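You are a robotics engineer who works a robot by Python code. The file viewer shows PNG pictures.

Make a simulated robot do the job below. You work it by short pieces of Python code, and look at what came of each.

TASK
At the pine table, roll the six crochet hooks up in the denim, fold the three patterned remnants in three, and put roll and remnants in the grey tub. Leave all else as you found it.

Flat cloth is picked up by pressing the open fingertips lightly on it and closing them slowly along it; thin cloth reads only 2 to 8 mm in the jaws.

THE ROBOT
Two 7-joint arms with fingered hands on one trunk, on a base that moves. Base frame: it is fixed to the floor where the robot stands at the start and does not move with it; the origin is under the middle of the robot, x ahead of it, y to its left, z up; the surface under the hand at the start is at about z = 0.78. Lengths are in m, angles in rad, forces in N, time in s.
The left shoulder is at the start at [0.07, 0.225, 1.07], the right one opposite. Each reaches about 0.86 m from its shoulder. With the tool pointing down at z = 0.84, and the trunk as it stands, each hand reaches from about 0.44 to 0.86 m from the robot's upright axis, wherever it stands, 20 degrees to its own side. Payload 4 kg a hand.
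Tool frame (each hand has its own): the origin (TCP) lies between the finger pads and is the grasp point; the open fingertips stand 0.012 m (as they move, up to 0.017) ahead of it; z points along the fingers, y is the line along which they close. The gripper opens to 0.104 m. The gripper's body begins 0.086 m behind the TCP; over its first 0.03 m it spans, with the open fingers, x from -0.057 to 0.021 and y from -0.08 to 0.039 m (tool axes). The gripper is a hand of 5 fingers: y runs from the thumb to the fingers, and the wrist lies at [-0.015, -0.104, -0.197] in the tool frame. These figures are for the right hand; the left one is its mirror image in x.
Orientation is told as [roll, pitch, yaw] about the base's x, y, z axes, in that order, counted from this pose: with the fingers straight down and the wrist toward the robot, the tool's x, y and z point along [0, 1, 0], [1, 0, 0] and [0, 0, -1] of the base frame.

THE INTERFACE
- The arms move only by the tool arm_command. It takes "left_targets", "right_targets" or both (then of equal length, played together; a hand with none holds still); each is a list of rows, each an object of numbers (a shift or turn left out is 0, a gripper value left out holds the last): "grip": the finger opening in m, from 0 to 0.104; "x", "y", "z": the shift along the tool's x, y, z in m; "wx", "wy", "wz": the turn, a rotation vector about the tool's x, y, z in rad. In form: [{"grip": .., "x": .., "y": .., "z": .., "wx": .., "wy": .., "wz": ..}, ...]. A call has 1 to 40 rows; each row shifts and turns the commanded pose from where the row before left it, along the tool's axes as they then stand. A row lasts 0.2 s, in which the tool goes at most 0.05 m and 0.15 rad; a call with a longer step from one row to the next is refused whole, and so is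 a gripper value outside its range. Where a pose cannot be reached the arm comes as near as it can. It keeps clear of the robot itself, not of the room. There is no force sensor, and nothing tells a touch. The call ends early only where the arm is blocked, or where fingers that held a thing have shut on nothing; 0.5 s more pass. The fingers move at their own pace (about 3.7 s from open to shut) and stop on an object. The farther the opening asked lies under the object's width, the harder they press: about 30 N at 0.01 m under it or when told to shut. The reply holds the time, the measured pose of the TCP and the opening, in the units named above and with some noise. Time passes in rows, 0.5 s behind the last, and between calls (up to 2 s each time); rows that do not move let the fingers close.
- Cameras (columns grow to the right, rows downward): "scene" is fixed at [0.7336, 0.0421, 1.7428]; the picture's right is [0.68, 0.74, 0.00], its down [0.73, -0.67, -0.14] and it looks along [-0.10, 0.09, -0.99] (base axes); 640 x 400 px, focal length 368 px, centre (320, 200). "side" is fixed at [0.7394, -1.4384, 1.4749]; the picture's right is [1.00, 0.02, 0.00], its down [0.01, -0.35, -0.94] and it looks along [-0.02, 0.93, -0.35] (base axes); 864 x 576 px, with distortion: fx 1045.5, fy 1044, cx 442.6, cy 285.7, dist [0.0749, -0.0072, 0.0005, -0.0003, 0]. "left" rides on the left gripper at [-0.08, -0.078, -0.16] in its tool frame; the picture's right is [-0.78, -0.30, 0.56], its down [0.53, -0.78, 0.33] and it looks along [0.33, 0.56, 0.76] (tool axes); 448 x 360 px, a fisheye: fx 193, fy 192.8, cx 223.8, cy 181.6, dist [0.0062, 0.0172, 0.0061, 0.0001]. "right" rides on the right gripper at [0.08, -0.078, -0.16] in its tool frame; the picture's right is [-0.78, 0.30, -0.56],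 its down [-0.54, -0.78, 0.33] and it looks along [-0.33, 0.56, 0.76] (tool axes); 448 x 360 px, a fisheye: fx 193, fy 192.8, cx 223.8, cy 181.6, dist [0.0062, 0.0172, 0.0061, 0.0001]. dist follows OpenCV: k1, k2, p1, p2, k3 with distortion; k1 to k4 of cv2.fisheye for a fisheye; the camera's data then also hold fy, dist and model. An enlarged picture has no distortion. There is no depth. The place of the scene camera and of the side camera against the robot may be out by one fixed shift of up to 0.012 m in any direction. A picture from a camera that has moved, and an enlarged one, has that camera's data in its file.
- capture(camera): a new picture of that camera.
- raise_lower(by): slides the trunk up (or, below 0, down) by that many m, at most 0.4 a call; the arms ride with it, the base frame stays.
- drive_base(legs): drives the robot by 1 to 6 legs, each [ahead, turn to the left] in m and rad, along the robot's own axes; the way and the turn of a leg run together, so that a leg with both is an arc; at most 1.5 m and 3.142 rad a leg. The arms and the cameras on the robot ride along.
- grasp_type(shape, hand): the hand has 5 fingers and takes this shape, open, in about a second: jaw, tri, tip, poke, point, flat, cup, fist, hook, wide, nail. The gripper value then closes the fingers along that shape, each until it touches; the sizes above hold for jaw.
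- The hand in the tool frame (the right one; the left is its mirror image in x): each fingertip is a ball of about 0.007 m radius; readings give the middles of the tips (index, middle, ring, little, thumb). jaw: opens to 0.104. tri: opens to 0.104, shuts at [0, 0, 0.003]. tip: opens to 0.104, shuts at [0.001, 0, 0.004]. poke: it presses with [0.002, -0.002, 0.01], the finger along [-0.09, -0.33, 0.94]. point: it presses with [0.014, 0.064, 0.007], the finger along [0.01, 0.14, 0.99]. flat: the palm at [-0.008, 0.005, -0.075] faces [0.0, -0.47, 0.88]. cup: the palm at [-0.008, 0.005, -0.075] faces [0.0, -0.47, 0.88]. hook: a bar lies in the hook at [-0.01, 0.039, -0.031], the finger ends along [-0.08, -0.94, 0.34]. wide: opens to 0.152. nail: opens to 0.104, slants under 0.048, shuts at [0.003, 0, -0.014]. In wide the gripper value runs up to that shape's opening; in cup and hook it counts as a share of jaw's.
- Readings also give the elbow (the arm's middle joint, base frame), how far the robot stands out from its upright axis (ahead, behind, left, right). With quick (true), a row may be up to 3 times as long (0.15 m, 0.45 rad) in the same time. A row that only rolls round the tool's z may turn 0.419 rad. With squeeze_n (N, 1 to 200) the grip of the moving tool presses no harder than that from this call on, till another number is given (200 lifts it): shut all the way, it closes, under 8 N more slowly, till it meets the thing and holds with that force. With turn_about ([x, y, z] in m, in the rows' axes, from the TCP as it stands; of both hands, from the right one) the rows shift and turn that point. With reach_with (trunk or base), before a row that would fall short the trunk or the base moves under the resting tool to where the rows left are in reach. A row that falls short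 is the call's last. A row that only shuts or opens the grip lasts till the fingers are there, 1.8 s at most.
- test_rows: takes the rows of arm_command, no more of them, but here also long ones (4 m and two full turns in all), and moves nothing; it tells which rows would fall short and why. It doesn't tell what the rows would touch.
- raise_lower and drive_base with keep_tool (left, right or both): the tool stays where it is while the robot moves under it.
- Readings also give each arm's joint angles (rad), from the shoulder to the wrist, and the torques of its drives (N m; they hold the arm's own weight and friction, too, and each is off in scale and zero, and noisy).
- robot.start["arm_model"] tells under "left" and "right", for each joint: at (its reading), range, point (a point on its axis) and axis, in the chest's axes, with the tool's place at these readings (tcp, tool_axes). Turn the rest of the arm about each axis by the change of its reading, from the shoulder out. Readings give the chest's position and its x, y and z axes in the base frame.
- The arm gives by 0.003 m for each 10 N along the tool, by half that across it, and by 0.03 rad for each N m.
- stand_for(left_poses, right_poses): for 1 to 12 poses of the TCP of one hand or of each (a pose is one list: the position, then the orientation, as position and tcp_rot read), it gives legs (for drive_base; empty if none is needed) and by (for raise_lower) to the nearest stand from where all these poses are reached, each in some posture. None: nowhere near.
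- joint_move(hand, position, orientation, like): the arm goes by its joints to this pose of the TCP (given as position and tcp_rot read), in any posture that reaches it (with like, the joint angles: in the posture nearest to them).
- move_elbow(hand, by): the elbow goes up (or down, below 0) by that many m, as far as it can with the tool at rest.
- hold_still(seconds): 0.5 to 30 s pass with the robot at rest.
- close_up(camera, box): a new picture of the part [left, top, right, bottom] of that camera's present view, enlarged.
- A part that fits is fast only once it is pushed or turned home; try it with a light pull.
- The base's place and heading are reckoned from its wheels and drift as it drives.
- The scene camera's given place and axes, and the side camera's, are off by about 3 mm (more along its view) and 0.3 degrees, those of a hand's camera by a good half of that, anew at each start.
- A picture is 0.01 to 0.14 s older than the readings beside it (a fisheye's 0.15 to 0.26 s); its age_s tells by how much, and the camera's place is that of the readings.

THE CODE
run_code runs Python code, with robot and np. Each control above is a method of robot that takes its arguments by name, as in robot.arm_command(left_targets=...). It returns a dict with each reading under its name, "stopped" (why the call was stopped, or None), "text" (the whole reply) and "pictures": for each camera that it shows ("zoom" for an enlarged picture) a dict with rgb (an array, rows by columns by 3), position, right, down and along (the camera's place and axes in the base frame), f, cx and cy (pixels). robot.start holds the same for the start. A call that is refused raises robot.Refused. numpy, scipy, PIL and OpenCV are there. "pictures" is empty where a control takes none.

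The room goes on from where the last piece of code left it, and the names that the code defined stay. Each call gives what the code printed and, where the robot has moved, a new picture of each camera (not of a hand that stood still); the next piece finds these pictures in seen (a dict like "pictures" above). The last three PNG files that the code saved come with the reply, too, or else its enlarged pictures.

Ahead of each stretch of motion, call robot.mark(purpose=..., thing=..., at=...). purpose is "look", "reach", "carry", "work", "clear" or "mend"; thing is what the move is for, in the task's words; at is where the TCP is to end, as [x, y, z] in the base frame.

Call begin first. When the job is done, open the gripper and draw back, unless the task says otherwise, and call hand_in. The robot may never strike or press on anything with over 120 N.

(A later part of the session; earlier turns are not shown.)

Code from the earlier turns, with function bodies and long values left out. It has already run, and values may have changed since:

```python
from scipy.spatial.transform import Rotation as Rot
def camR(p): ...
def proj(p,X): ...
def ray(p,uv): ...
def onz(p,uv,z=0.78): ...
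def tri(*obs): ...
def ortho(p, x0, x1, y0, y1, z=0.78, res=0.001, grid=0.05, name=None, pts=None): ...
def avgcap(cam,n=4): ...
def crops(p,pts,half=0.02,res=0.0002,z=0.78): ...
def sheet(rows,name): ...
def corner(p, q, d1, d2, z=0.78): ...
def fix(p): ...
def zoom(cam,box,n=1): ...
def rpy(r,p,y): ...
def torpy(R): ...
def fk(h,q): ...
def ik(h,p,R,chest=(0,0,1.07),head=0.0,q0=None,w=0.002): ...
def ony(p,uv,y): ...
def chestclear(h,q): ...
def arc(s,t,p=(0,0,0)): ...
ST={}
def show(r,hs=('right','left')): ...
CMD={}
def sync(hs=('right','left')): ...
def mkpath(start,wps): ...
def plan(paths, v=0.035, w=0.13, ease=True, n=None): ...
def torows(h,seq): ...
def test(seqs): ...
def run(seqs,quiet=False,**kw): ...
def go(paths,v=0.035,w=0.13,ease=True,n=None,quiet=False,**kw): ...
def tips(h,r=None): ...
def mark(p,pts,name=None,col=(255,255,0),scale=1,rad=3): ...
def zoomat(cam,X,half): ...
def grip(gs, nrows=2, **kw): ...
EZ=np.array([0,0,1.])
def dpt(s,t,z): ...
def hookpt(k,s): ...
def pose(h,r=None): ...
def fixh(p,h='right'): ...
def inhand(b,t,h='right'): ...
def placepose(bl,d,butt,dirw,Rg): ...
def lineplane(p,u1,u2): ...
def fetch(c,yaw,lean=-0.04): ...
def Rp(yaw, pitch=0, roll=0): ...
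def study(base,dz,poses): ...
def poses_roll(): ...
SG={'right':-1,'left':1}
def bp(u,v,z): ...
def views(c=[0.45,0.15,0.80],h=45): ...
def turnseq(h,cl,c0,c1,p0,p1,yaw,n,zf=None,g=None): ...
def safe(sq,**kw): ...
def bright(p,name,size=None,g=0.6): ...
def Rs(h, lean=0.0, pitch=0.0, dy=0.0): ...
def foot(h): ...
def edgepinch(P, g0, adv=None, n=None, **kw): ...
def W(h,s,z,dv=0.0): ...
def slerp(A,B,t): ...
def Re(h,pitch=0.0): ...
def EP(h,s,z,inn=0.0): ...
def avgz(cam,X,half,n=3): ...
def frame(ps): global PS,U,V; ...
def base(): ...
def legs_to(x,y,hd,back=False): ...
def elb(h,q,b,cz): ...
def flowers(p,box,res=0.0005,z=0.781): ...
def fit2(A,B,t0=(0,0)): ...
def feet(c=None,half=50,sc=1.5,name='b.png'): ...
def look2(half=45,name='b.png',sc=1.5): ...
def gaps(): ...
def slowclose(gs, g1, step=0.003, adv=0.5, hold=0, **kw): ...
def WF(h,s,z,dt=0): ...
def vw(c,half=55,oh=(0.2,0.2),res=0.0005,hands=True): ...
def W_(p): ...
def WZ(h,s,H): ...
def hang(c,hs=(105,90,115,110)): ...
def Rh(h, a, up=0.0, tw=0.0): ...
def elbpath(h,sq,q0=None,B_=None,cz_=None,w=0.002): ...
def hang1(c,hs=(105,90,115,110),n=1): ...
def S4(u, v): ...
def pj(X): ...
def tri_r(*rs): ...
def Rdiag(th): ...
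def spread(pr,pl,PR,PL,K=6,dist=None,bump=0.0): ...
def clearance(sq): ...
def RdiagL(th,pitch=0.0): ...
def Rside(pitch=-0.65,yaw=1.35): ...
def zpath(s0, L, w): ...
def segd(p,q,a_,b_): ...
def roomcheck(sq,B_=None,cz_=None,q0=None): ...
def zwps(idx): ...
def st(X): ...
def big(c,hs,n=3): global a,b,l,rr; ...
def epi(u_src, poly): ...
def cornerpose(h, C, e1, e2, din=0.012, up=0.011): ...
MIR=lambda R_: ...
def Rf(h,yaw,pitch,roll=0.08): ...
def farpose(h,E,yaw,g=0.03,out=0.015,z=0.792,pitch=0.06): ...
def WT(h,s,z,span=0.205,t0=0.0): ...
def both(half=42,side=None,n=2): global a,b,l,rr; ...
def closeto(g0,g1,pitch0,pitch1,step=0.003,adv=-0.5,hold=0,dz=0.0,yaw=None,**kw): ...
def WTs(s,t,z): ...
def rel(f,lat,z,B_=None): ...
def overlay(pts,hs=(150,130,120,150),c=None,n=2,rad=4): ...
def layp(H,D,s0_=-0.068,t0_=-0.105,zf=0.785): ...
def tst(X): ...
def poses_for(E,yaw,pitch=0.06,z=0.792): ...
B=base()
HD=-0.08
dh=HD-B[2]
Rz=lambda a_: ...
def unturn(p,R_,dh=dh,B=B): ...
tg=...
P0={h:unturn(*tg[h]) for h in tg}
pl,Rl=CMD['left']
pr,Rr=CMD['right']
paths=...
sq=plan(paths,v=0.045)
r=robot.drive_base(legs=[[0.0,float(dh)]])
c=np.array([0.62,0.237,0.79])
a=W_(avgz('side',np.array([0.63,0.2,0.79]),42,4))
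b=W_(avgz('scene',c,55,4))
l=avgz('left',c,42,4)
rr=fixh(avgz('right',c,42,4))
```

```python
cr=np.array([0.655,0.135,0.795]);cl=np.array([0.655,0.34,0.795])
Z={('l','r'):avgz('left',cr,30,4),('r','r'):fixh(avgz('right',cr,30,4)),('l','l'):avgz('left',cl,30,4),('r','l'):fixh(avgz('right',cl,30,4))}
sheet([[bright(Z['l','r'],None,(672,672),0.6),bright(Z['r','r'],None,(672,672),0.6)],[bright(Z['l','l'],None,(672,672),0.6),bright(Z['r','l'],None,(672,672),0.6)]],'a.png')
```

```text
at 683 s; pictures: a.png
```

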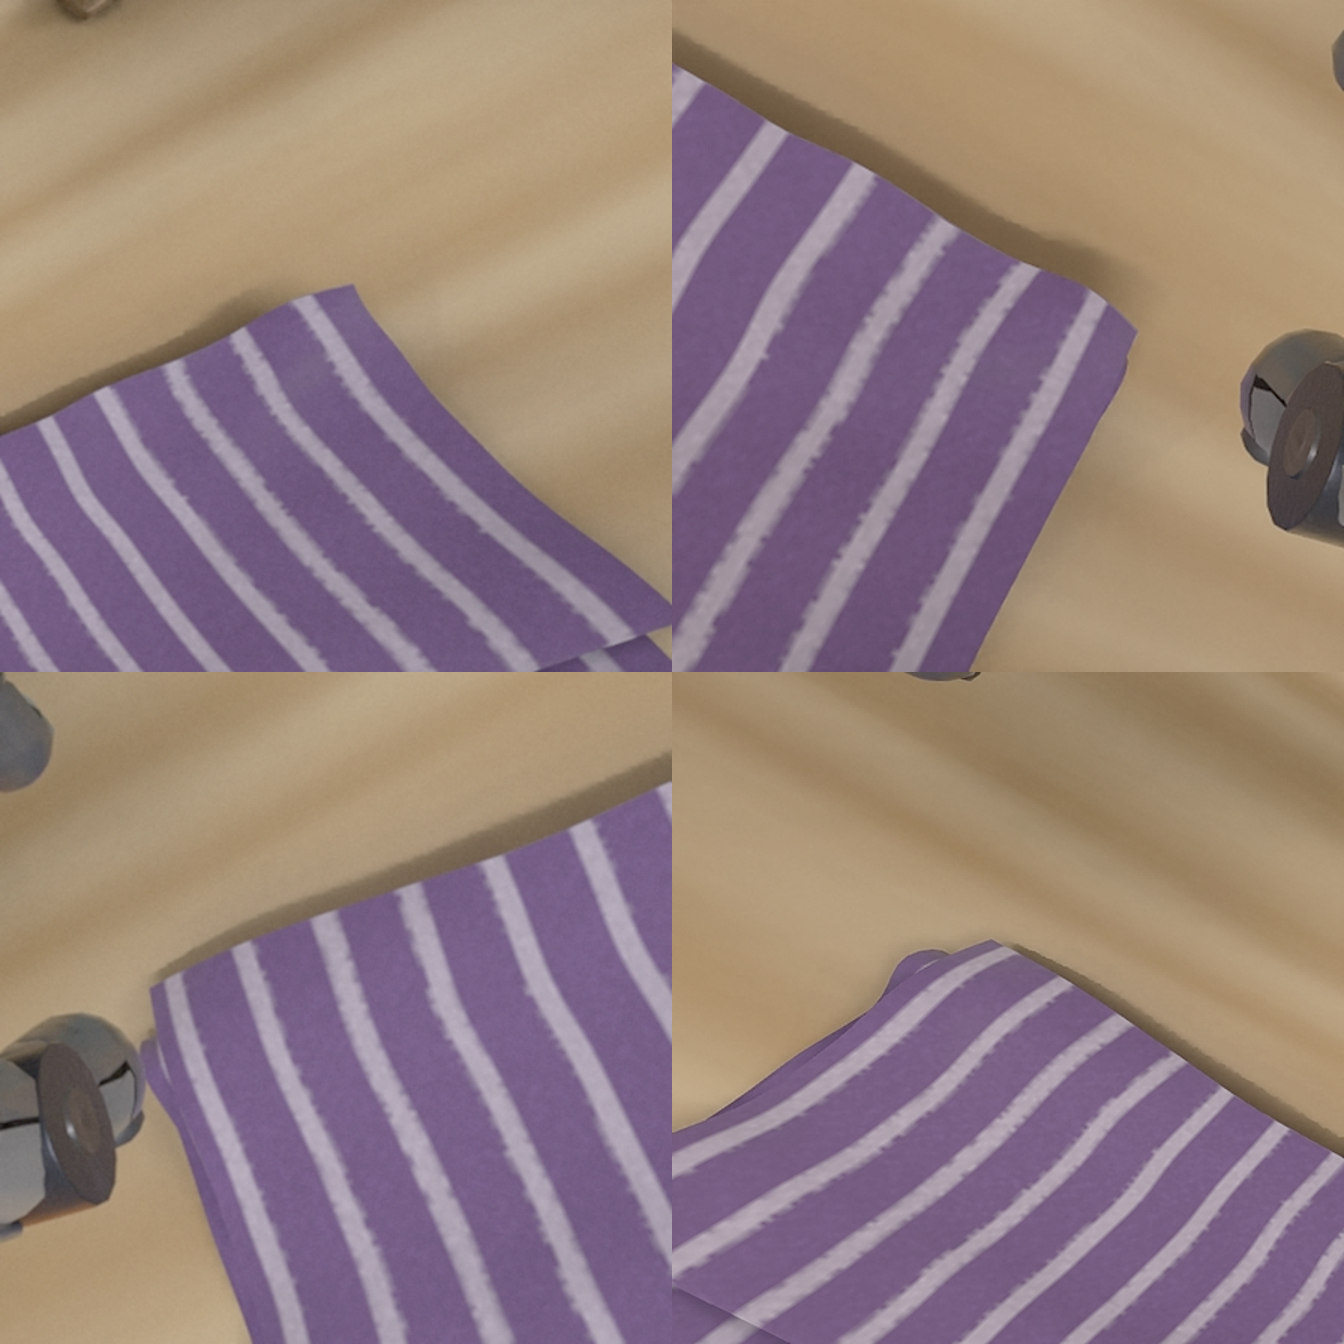

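```python
def T2(e,ul,ur):
    oy=0 if e=='r' else 672
    return tri((Z['l',e],(ul[0]/1.5,(ul[1]-oy)/1.5)),(Z['r',e],((ur[0]-672)/1.5,(ur[1]-oy)/1.5)))
for nm,e,ul,ur in(('Rcorner','r',(353,285),(1138,332)),('Rs1','r',(303,297),(1098,297)),('Rs2','r',(237,331),(1030,267)),('Rs3','r',(174,362),(950,223)),('Rs4','r',(103,388),(865,168)),
                  ('Lcorner','l',(150,990),(992,939)),('Ls1','l',(173,977),(1008,948)),('Ls2','l',(241,944),(1067,982)),('Ls3','l',(323,914),(1125,1018)),('Ls4','l',(408,887),(1177,1055)),('Lnose','l',(143,1042),(925,950))):
    X,e_=T2(e,ul,ur);print(nm,X.round(4),e_,proj(a,X).round(0))
for uv in((570,440),(545,412),(560,462),(112,455),(168,432)):
    o,d=ray(a,uv);print(uv,(o+d*(0.110-o[1])/d[1]).round(4))
```

```text
Rcorner [0.6591 0.1182 0.8095] [0.0001, 0.0001] [[545. 337.]]
Rs1 [0.6612 0.1283 0.8098] [0.0003, 0.0003] [[556. 319.]]
Rs2 [0.6623 0.141  0.8007] [0.0004, 0.0004] [[563. 333.]]
Rs3 [0.6612 0.1587 0.8032] [0.0001, 0.0001] [[562. 295.]]
Rs4 [0.6619 0.1774 0.8052] [0.0003, 0.0003] [[568. 257.]]
Lcorner [0.6673 0.3698 0.8008] [0.0002, 0.0002] [[620.  -3.]]
Ls1 [0.6663 0.3628 0.8055] [0.0001, 0.0001] [[616. -10.]]
Ls2 [0.6669 0.3476 0.8042] [0.0003, 0.0003] [[615.  15.]]
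Ls3 [0.6653 0.3299 0.8063] [0.0001, 0.0001] [[607.  31.]]
Ls4 [0.6629 0.3127 0.8084] [0.0, 0.0] [[595.  47.]]
Lnose [0.6552 0.3721 0.8088] [0.0011, 0.0011] [[575. -34.]]
(570, 440) [0.6652 0.11   0.7867]
(545, 412) [0.6594 0.11   0.7938]
(560, 462) [0.6628 0.11   0.781 ]
(112, 455) [0.5569 0.11   0.7818]
(168, 432) [0.5704 0.11   0.7879]
at 683 s; pictures: none, as the robot has not moved
```

```python
def obs(e,ul,ur):
    oy=0 if e=='r' else 672
    return (Z['l',e],(ul[0]/1.5,(ul[1]-oy)/1.5)),(Z['r',e],((ur[0]-672)/1.5,(ur[1]-oy)/1.5))
for nm,e,ul,ur,us,ub in(('Rcorner','r',(353,285),(1138,332),(566,340),None),('Lcorner','l',(150,990),(992,939),(657,38),(1547,184))):
    ol,or_=obs(e,ul,ur)
    print(nm,'l+r',tri(ol,or_),'l+s',tri(ol,(a,us)),'r+s',tri(or_,(a,us)))
    if ub: print('scene+side',tri(S4(*ub),(a,us)),'scene+l',tri(S4(*ub),ol))
# bottom layer's near right corner lies on the table
print(onz(a,(112,455),0.782),onz(a,(228,52),0.782))
zl=avgz('left',np.array([0.555,0.11,0.782]),20,3);zr=fixh(avgz('right',np.array([0.555,0.11,0.782]),20,3))
zl2=avgz('left',np.array([0.555,0.36,0.782]),20,3);zr2=fixh(avgz('right',np.array([0.555,0.36,0.782]),20,3))
sheet([[bright(zl,None,(448,448),0.6),bright(zr,None,(448,448),0.6)],[bright(zl2,None,(448,448),0.6),bright(zr2,None,(448,448),0.6)]],'a.png')
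```

```text
Rcorner l+r (array([0.6591, 0.1182, 0.8095]), [0.0001, 0.0001]) l+s (array([0.6618, 0.1177, 0.8084]), [0.0023, 0.0023]) r+s (array([0.6618, 0.1181, 0.8082]), [0.0024, 0.0024])
Lcorner l+r (array([0.6673, 0.3698, 0.8008]), [0.0002, 0.0002]) l+s (array([0.6741, 0.3753, 0.786 ]), [0.003, 0.003]) r+s (array([0.6745, 0.381 , 0.7838]), [0.0024, 0.0024])
scene+side (array([0.6766, 0.3664, 0.7905]), [0.0007, 0.0007]) scene+l (array([0.6747, 0.3761, 0.7712]), [0.0031, 0.0031])
[0.557  0.1096 0.782 ] [0.5607 0.3755 0.782 ]
at 683 s; pictures: a.png
```

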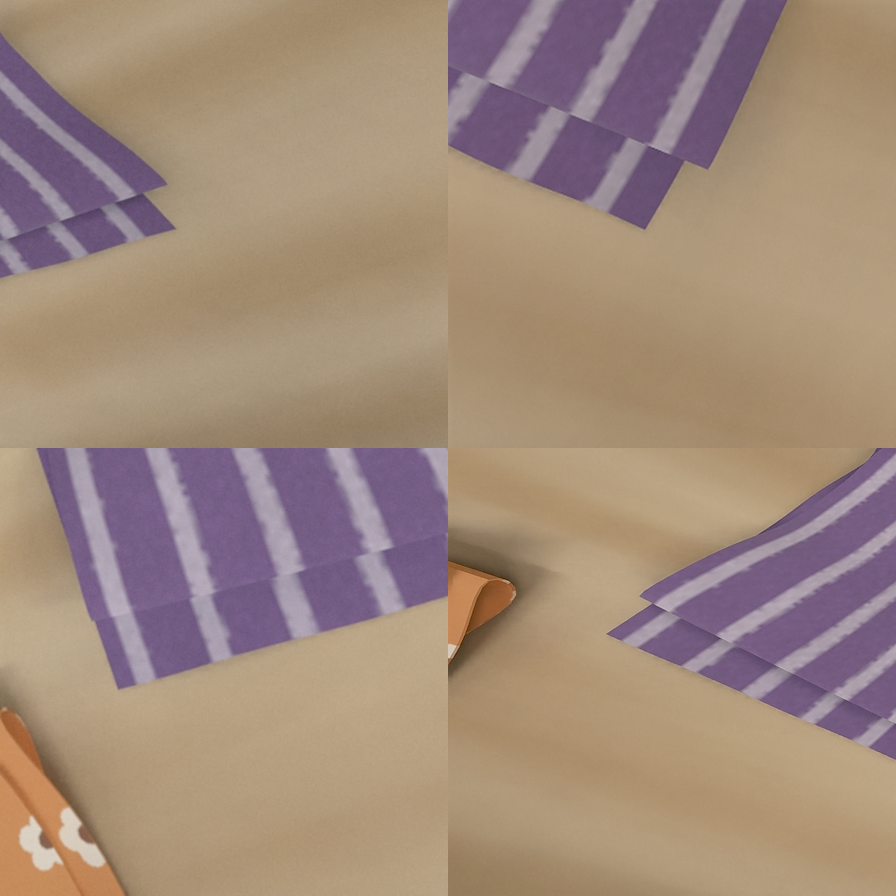

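```python
print(tri((zl,(176,229)),(zr,(646-448,229))),onz(zl,(176,229),0.782),onz(zr,(646-448,229),0.782))
print(tri((zl2,(118,689-448)),(zr2,(606-448,634-448))),onz(zl2,(118,689-448),0.782),onz(zr2,(606-448,634-448),0.782))
```

```text
(array([0.5498, 0.1155, 0.7803]), [0.0009, 0.0009]) [0.5509 0.1164 0.782 ] [0.5491 0.1159 0.782 ]
(array([0.5539, 0.3773, 0.7948]), [0.0009, 0.0009]) [0.5535 0.3816 0.782 ] [0.5516 0.3853 0.782 ]
at 683 s; pictures: none, as the robot has not moved
```

```python
OFF=np.array([-0.0085,0.003,-0.002])
for uv in((241,944),(323,914),(143,1042)): print(onz(Z['l','l'],(uv[0]/1.5,(uv[1]-672)/1.5),0.794))
GY={'right':-0.02,'left':-0.02}
E={'right':(0.659,0.148),'left':(0.665,0.347)}
tg={h:farpose(h,E[h],GY[h],g=0.03,out=0.016,z=0.7895,pitch=-0.01) for h in SG}
print({h:tg[h][0] for h in tg})
paths={h:[(tg[h][0]+[0.002,-0.0,0.05],tg[h][1],0.03),(tg[h][0]+EZ*0.02,tg[h][1],0.03)] for h in SG}
sq=plan(paths,v=[0.035,0.02]);print(len(sq['left']));roomcheck(sq);print(clearance(sq))
robot.mark(purpose='reach',thing='purple patterned remnant',at=[float(x) for x in tg['right'][0]])
safe(sq);both(30)
```

```text
[0.6699 0.3502 0.794 ]
[0.6687 0.3323 0.794 ]
[0.6598 0.3772 0.794 ]
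{'right': array([0.653 , 0.1481, 0.7895]), 'left': array([0.659 , 0.3471, 0.7895])}
6
right rim dist forearm/hand/cam [0.157 0.234 0.275] min z elbow/wrist/cam [1.008 1.004 0.975] ikerr 0.0 q end [ 0.94 -0.15 -1.47  1.33  0.29 -1.41  1.45] elb [ 0.46 -0.18  1.01]
left rim dist forearm/hand/cam [0.511 0.474 0.407] min z elbow/wrist/cam [1.149 1.004 0.975] ikerr 0.0 q end [ 0.91  1.39 -1.47  1.91  0.66 -0.61  1.09] elb [0.33 0.54 1.15]
[0.079 0.071 0.066 0.065 0.065 0.065]
t 684.4 stopped None chest z 1.1952
  right [0.6528, 0.1486, 0.8095] [0.08, -0.011, -0.019] err [-0.2  0.5  0. ] [-0.    -0.001  0.001] w 0.0313 elb [0.482, -0.183, 1.033] q [ 1.04 -0.15 -1.59  1.34  0.4  -1.38  1.55]
  left [0.6586, 0.3471, 0.8093] [-0.079, -0.009, -0.023] err [-0.4 -0.  -0.2] [ 0.001  0.001 -0.003] w 0.0313 elb [0.327, 0.535, 1.149] q [ 0.91  1.4  -1.46  1.91  0.66 -0.6   1.09]
at 684 s; pictures: scene, right, left, side, a.png
```

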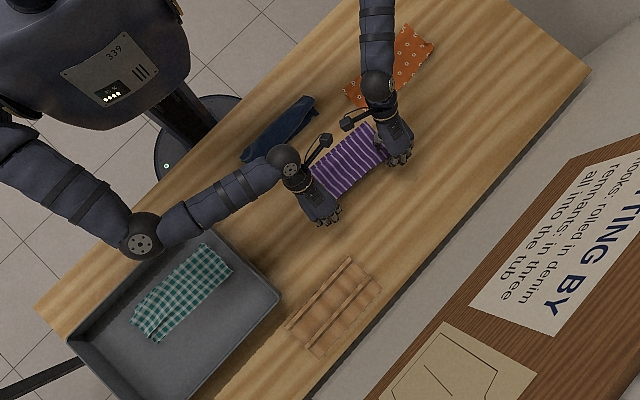

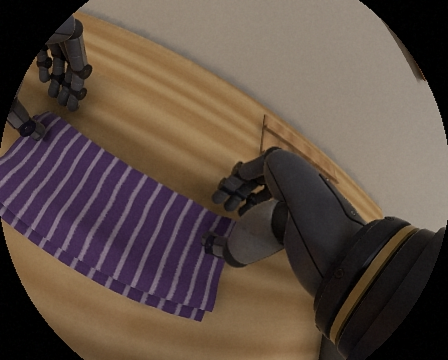

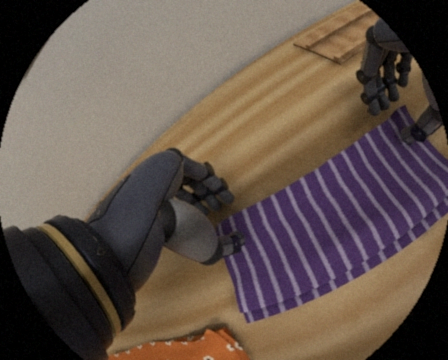

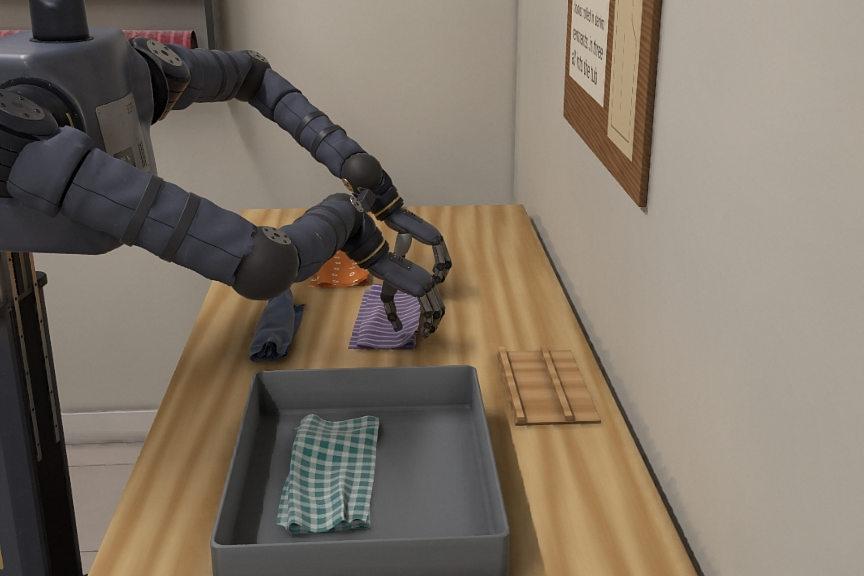

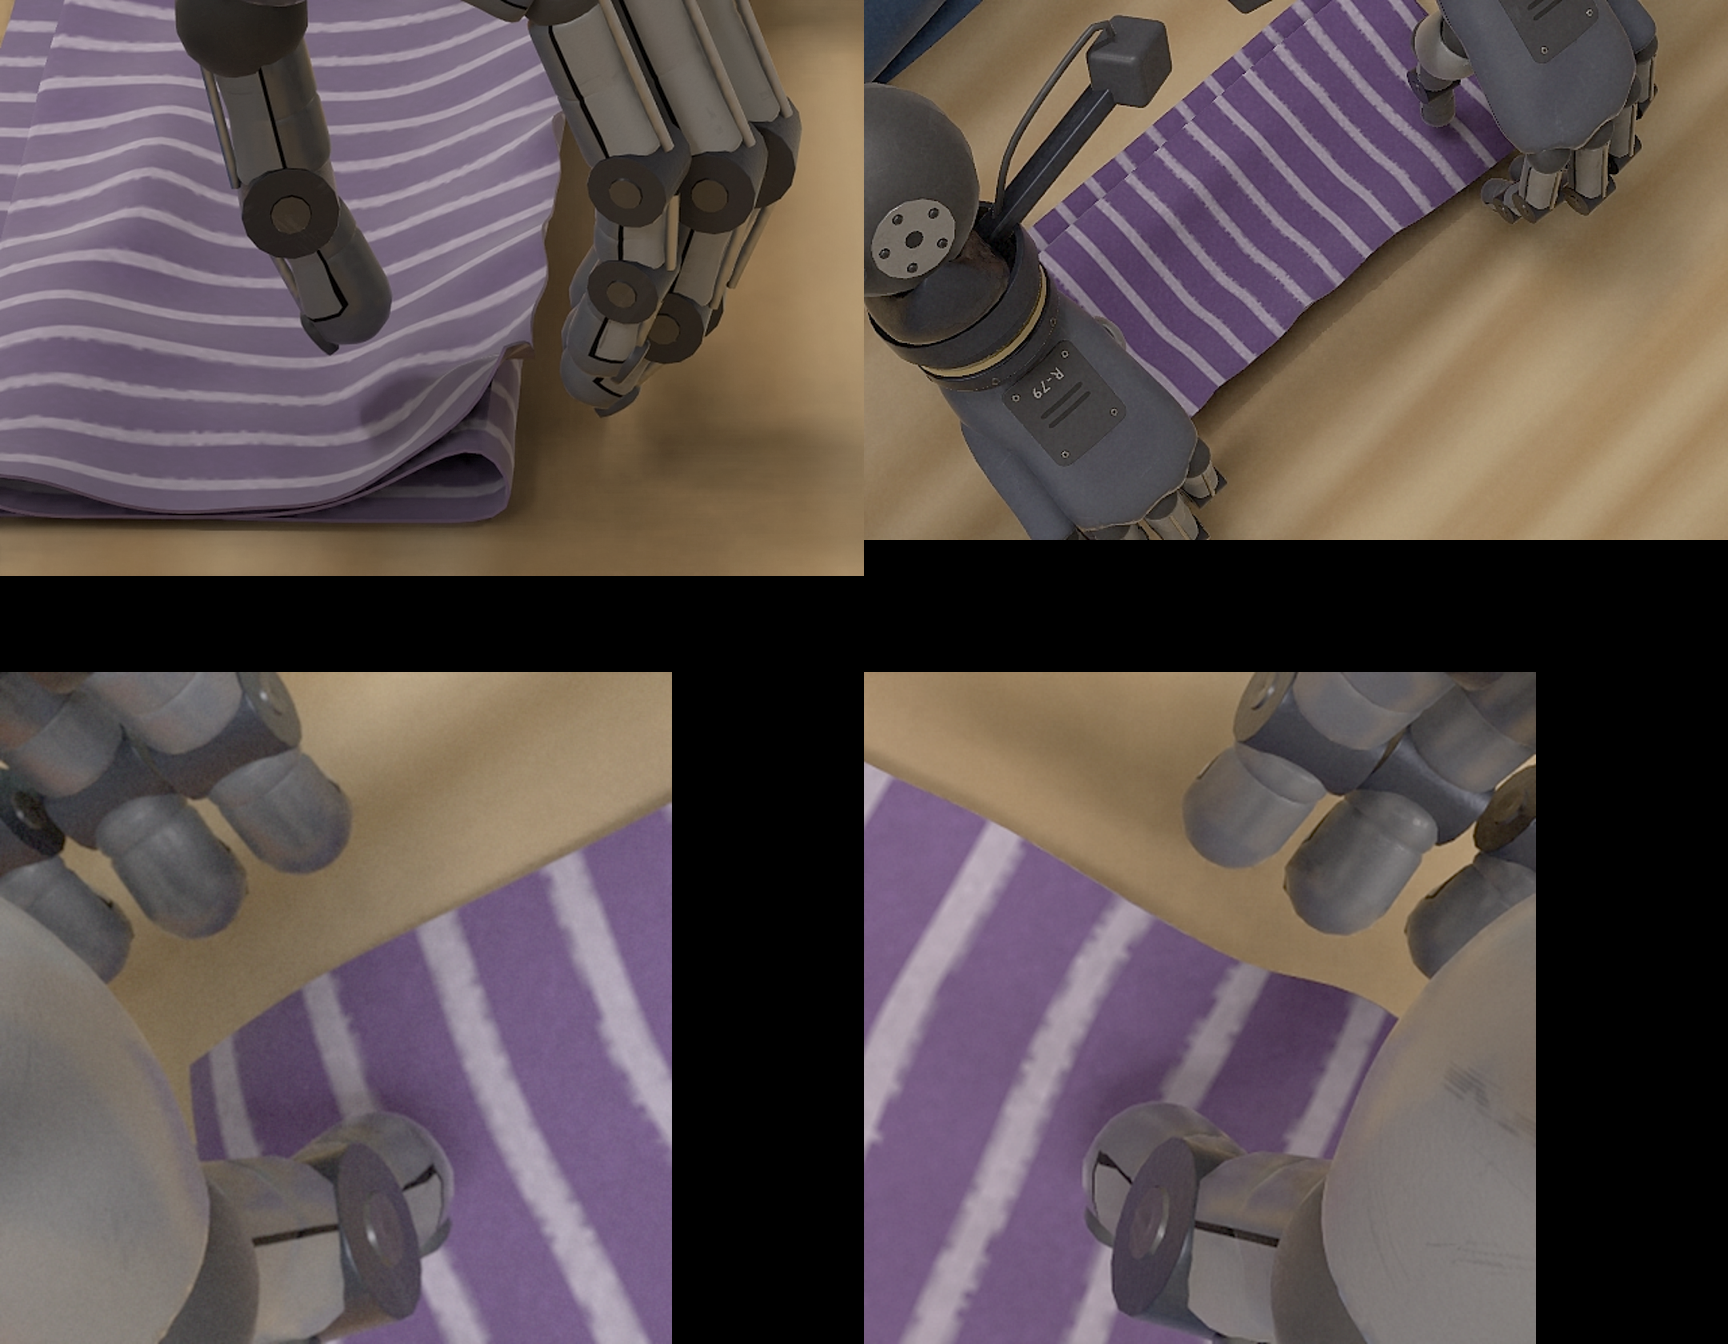

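```python
sq={h:[(tg[h][0]+EZ*dz,tg[h][1],0.03) for dz in(0.011,0.004,0.0)] for h in SG}
run(sq)
robot.mark(purpose='reach',thing='purple patterned remnant',at=[0.638,0.148,0.79])
closeto(0.03,0.015,-0.01,-0.01);gaps();both(30)
```

```text
t 685.4 stopped None chest z 1.1954
  right [0.6525, 0.1485, 0.7934] [0.084, -0.012, -0.019] err [-0.5  0.4  3.9] [ 0.004 -0.002  0.001] w 0.0307 elb [0.477, -0.181, 1.025] q [ 1.02 -0.16 -1.6   1.3   0.37 -1.34  1.56]
  left [0.6588, 0.3463, 0.7932] [-0.08, -0.01, -0.023] err [-0.2 -0.8  3.7] [-0.    -0.    -0.003] w 0.0316 elb [0.332, 0.532, 1.141] q [ 0.87  1.36 -1.46  1.87  0.62 -0.58  1.12]
t 687.0 stopped None chest z 1.195
  right [0.6457, 0.1486, 0.791] [0.08, -0.014, -0.021] err [0.2 0.3 1.5] [-0.    -0.004 -0.001] w 0.0136 elb [0.478, -0.182, 1.026] q [ 1.02 -0.15 -1.63  1.32  0.38 -1.35  1.58]
  left [0.6527, 0.3475, 0.7915] [-0.08, -0.012, -0.021] err [1.2 0.2 2. ] [-0.    -0.002 -0.001] w 0.0122 elb [0.327, 0.534, 1.143] q [ 0.86  1.38 -1.46  1.89  0.58 -0.57  1.15]
right i-t 0.0172 m-t 0.0207 w 0.0136
left i-t 0.0154 m-t 0.0177 w 0.0122
at 688 s; pictures: scene, right, left, side, a.png
```

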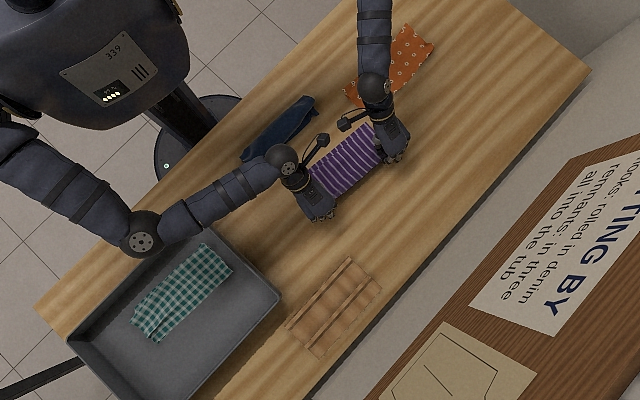

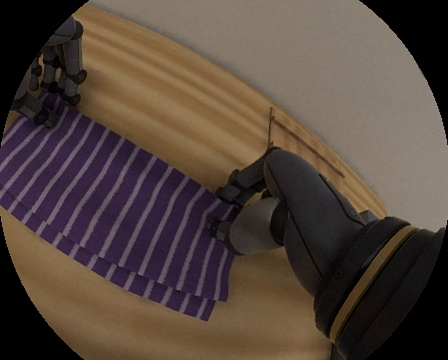

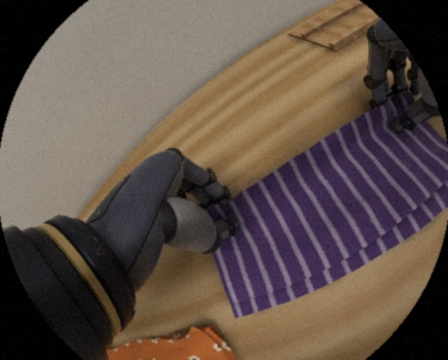

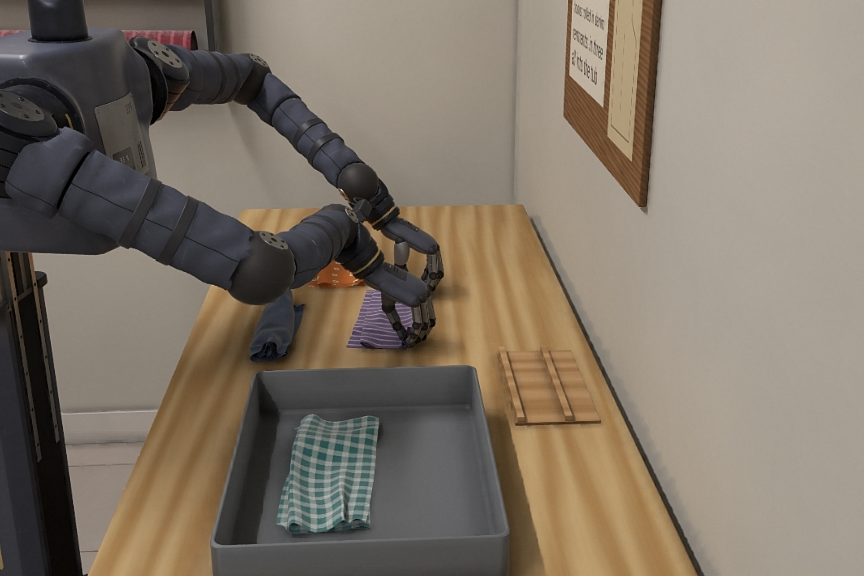

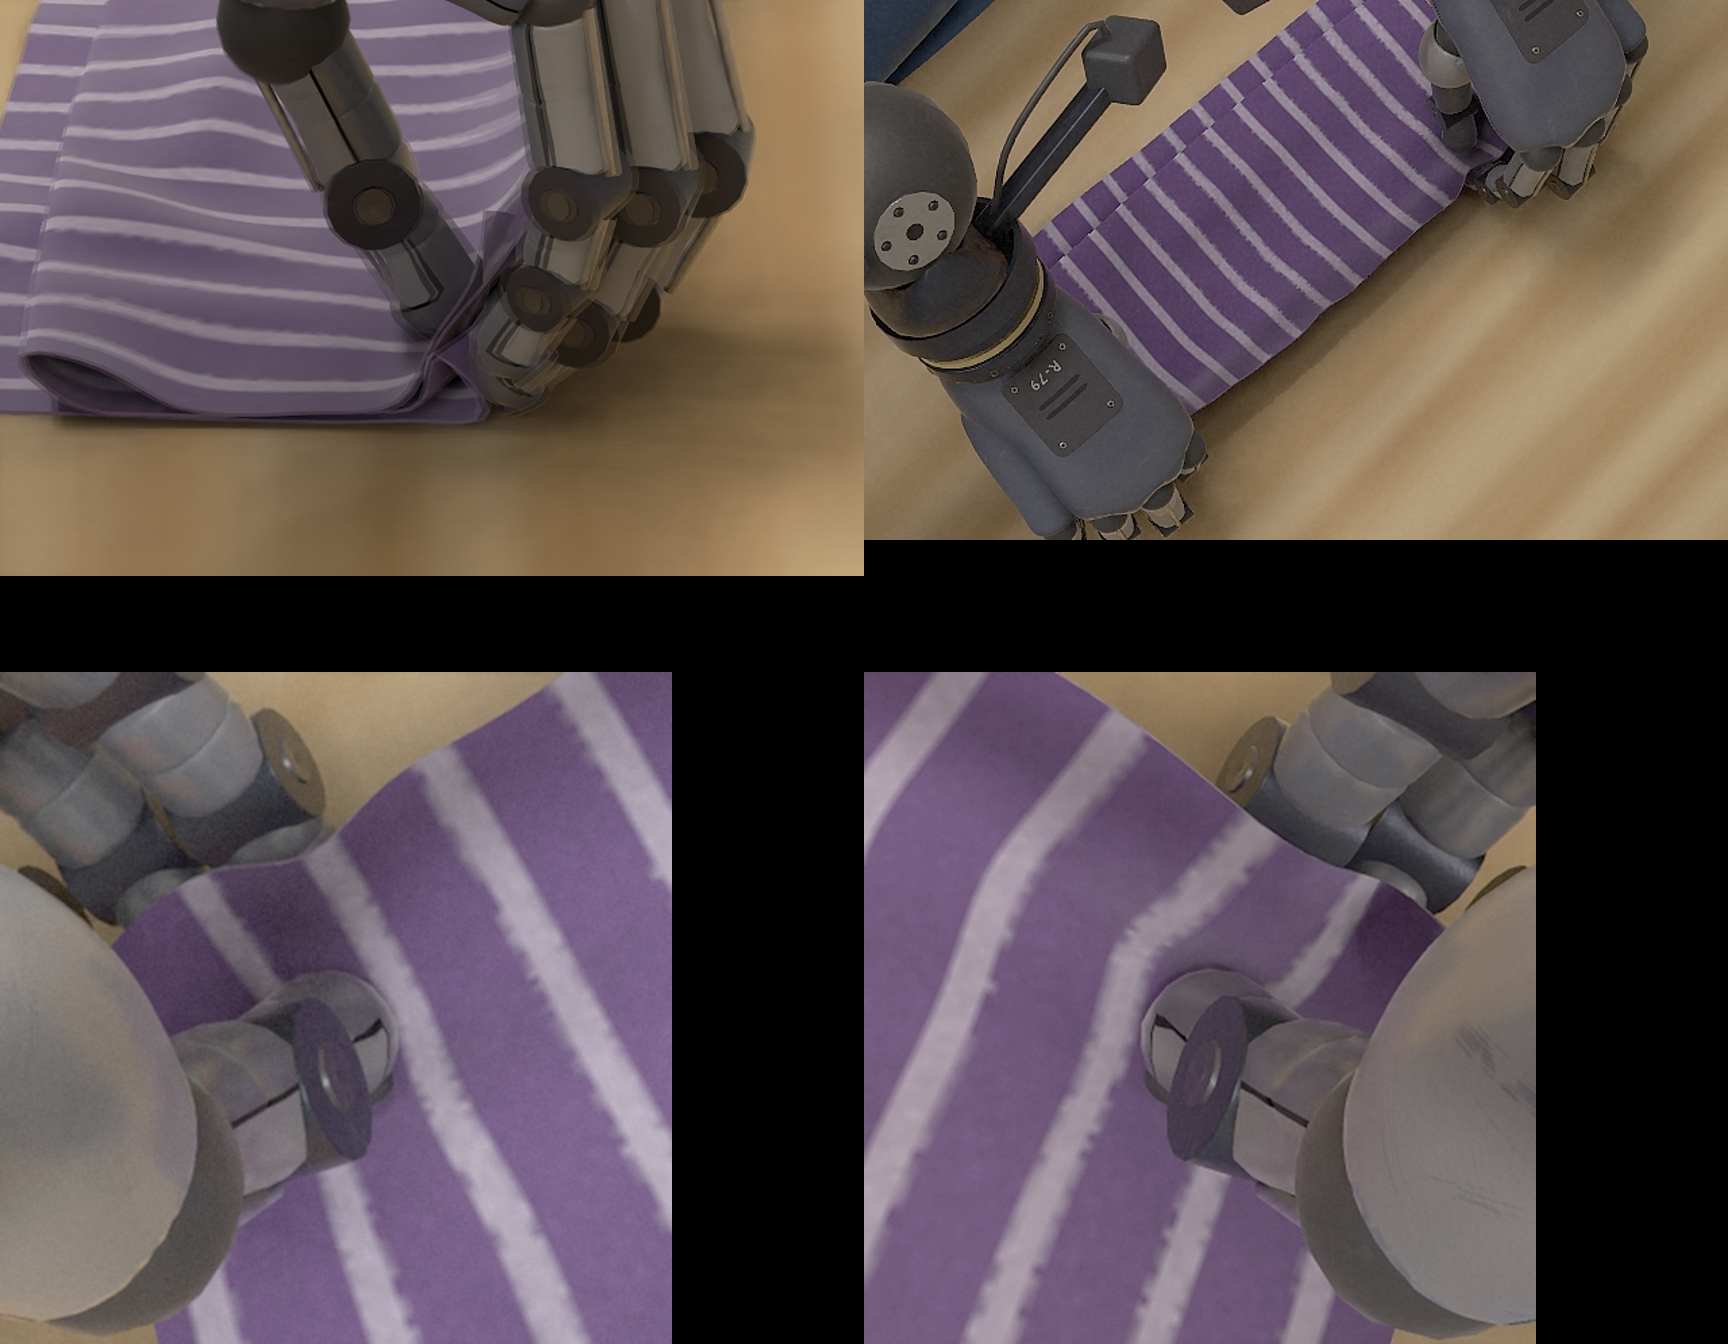

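```python
both(30);print(ST['r']['right_fingertips'],ST['r']['left_fingertips'])
```

```text
[[0.0062, 0.0114, 0.0034], [-0.0109, 0.012, 0.0028], [-0.0274, 0.0101, 0.0012], [-0.0429, 0.0116, -0.0125], [0.0012, -0.0043, -0.0014]] [[-0.006, 0.0122, 0.0027], [0.011, 0.0105, 0.0025], [0.0266, 0.0094, 0.001], [0.0431, 0.012, -0.0122], [-0.0011, -0.0019, -0.001]]
at 688 s; pictures: a.png
```

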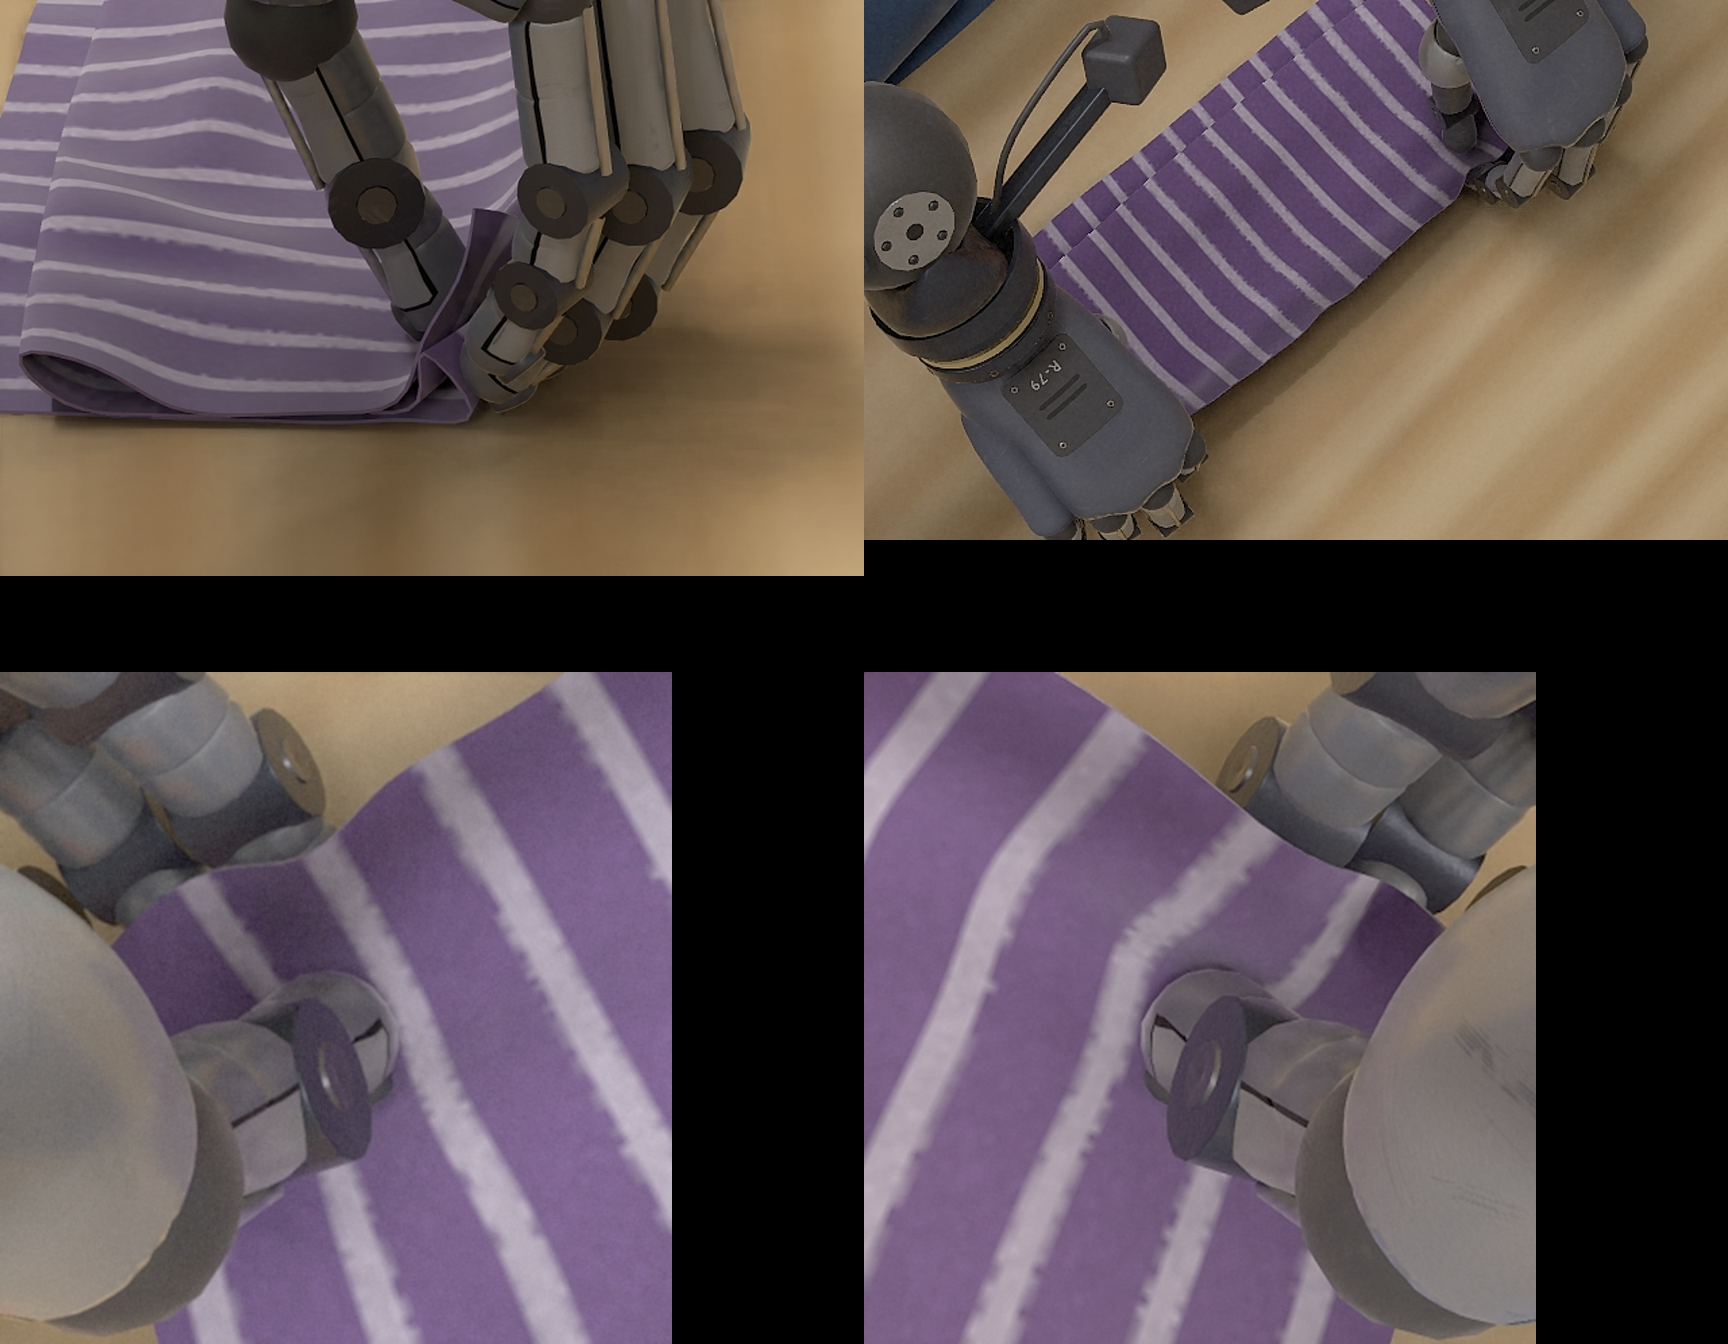

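```python
grip({'right':0.0,'left':0.0},1);gaps();both(30)
```

```text
t 689.0 right w 0.0043 err [-0.7 -0.4  2.2] stopped None tips [[0.0093, 0.009, 0.0038], [-0.0116, 0.0086, 0.0041], [-0.0275, 0.0056, 0.0002], [-0.0426, 0.007, -0.0118], [0.0031, -0.0043, 0.0012]]
t 689.0 left w 0.0067 err [ 0.1 -0.1  2.4] stopped None tips [[-0.0038, 0.0102, 0.0029], [0.0105, 0.0069, 0.002], [0.0267, 0.0063, 0.0013], [0.0427, 0.0076, -0.0116], [0.0, -0.0035, 0.0002]]
right i-t 0.0149 m-t 0.0198 w 0.0043
left i-t 0.0145 m-t 0.0149 w 0.0067
at 689 s; pictures: scene, left, side, a.png
```

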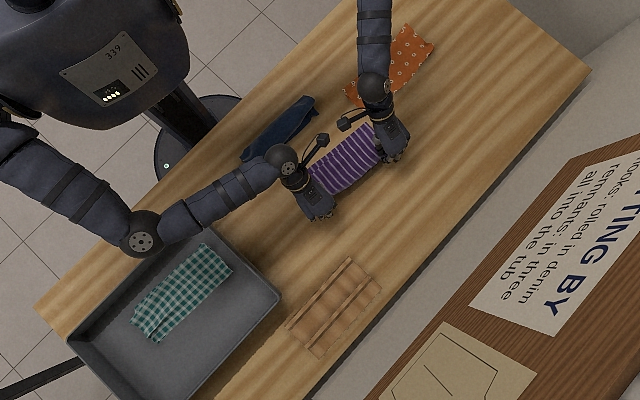

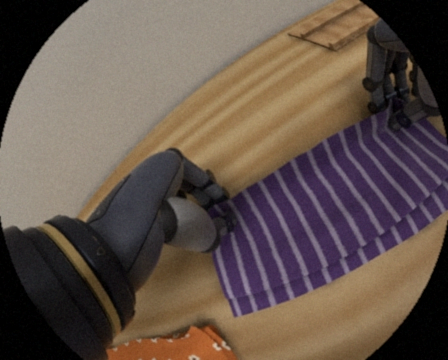

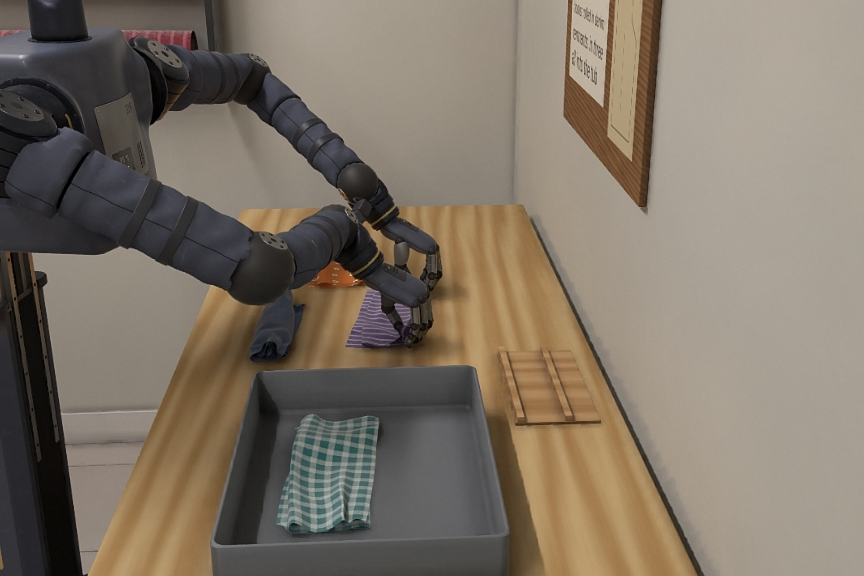

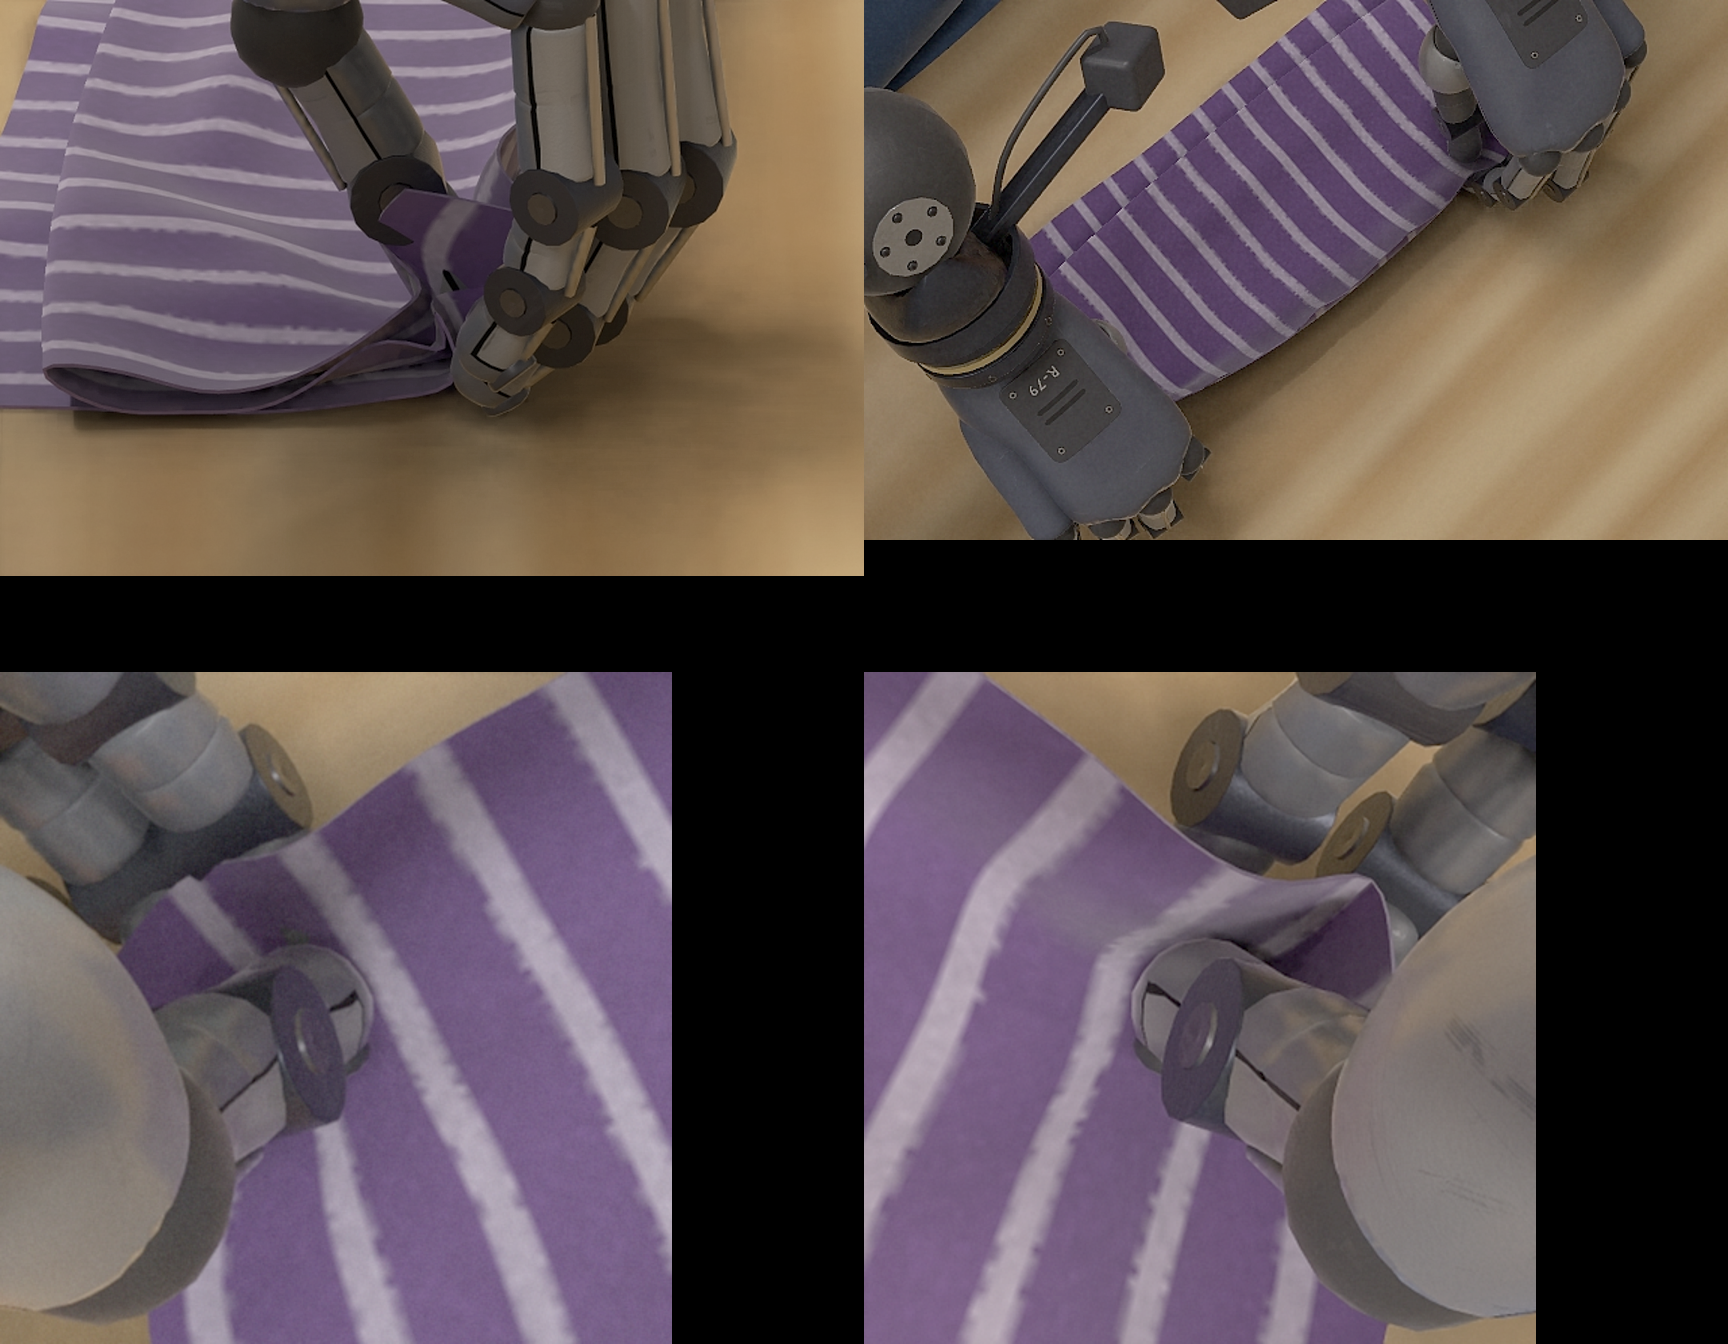

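```python
paths={h:[(CMD[h][0]+[-0.002,0,0.012],Rf(h,-0.02,0.02),None),(CMD[h][0]+[-0.012,0,0.045],Rf(h,-0.02,0.08),None)] for h in SG}
sq=plan(paths,v=[0.006,0.012])
robot.mark(purpose='carry',thing='purple patterned remnant',at=[float(x) for x in paths['right'][-1][0]])
safe(sq);gaps()
a=W_(avgz('side',np.array([0.61,0.13,0.81]),42,3));b=W_(avgz('scene',np.array([0.62,0.25,0.8]),55,3));l=avgz('left',np.array([0.61,0.3,0.81]),65,3);rr=fixh(avgz('right',np.array([0.61,0.19,0.81]),65,3))
sheet([[bright(a,None,(864,576),0.8),bright(b,None,(864,540),0.7)],[bright(l,None,(672,672),0.6),bright(rr,None,(672,672),0.6)]],'a.png')
```

```text
t 691.0 stopped None chest z 1.195
  right [0.6328, 0.148, 0.8344] [0.077, 0.08, -0.021] err [-0.7 -0.3 -0.1] [-0.003  0.    -0.001] w 0.0026 elb [0.487, -0.186, 1.041] q [ 1.07 -0.14 -1.53  1.4   0.51 -1.47  1.52]
  left [0.6398, 0.347, 0.8347] [-0.082, 0.079, -0.021] err [ 0.3 -0.3  0.2] [-0.002 -0.001 -0.001] w 0.0003 elb [0.316, 0.54, 1.162] q [ 0.96  1.44 -1.43  1.97  0.88 -0.71  0.93]
right i-t 0.0136 m-t 0.0141 w 0.0026
left i-t 0.0112 m-t 0.0148 w 0.0003
at 693 s; pictures: scene, right, left, side, a.png
```

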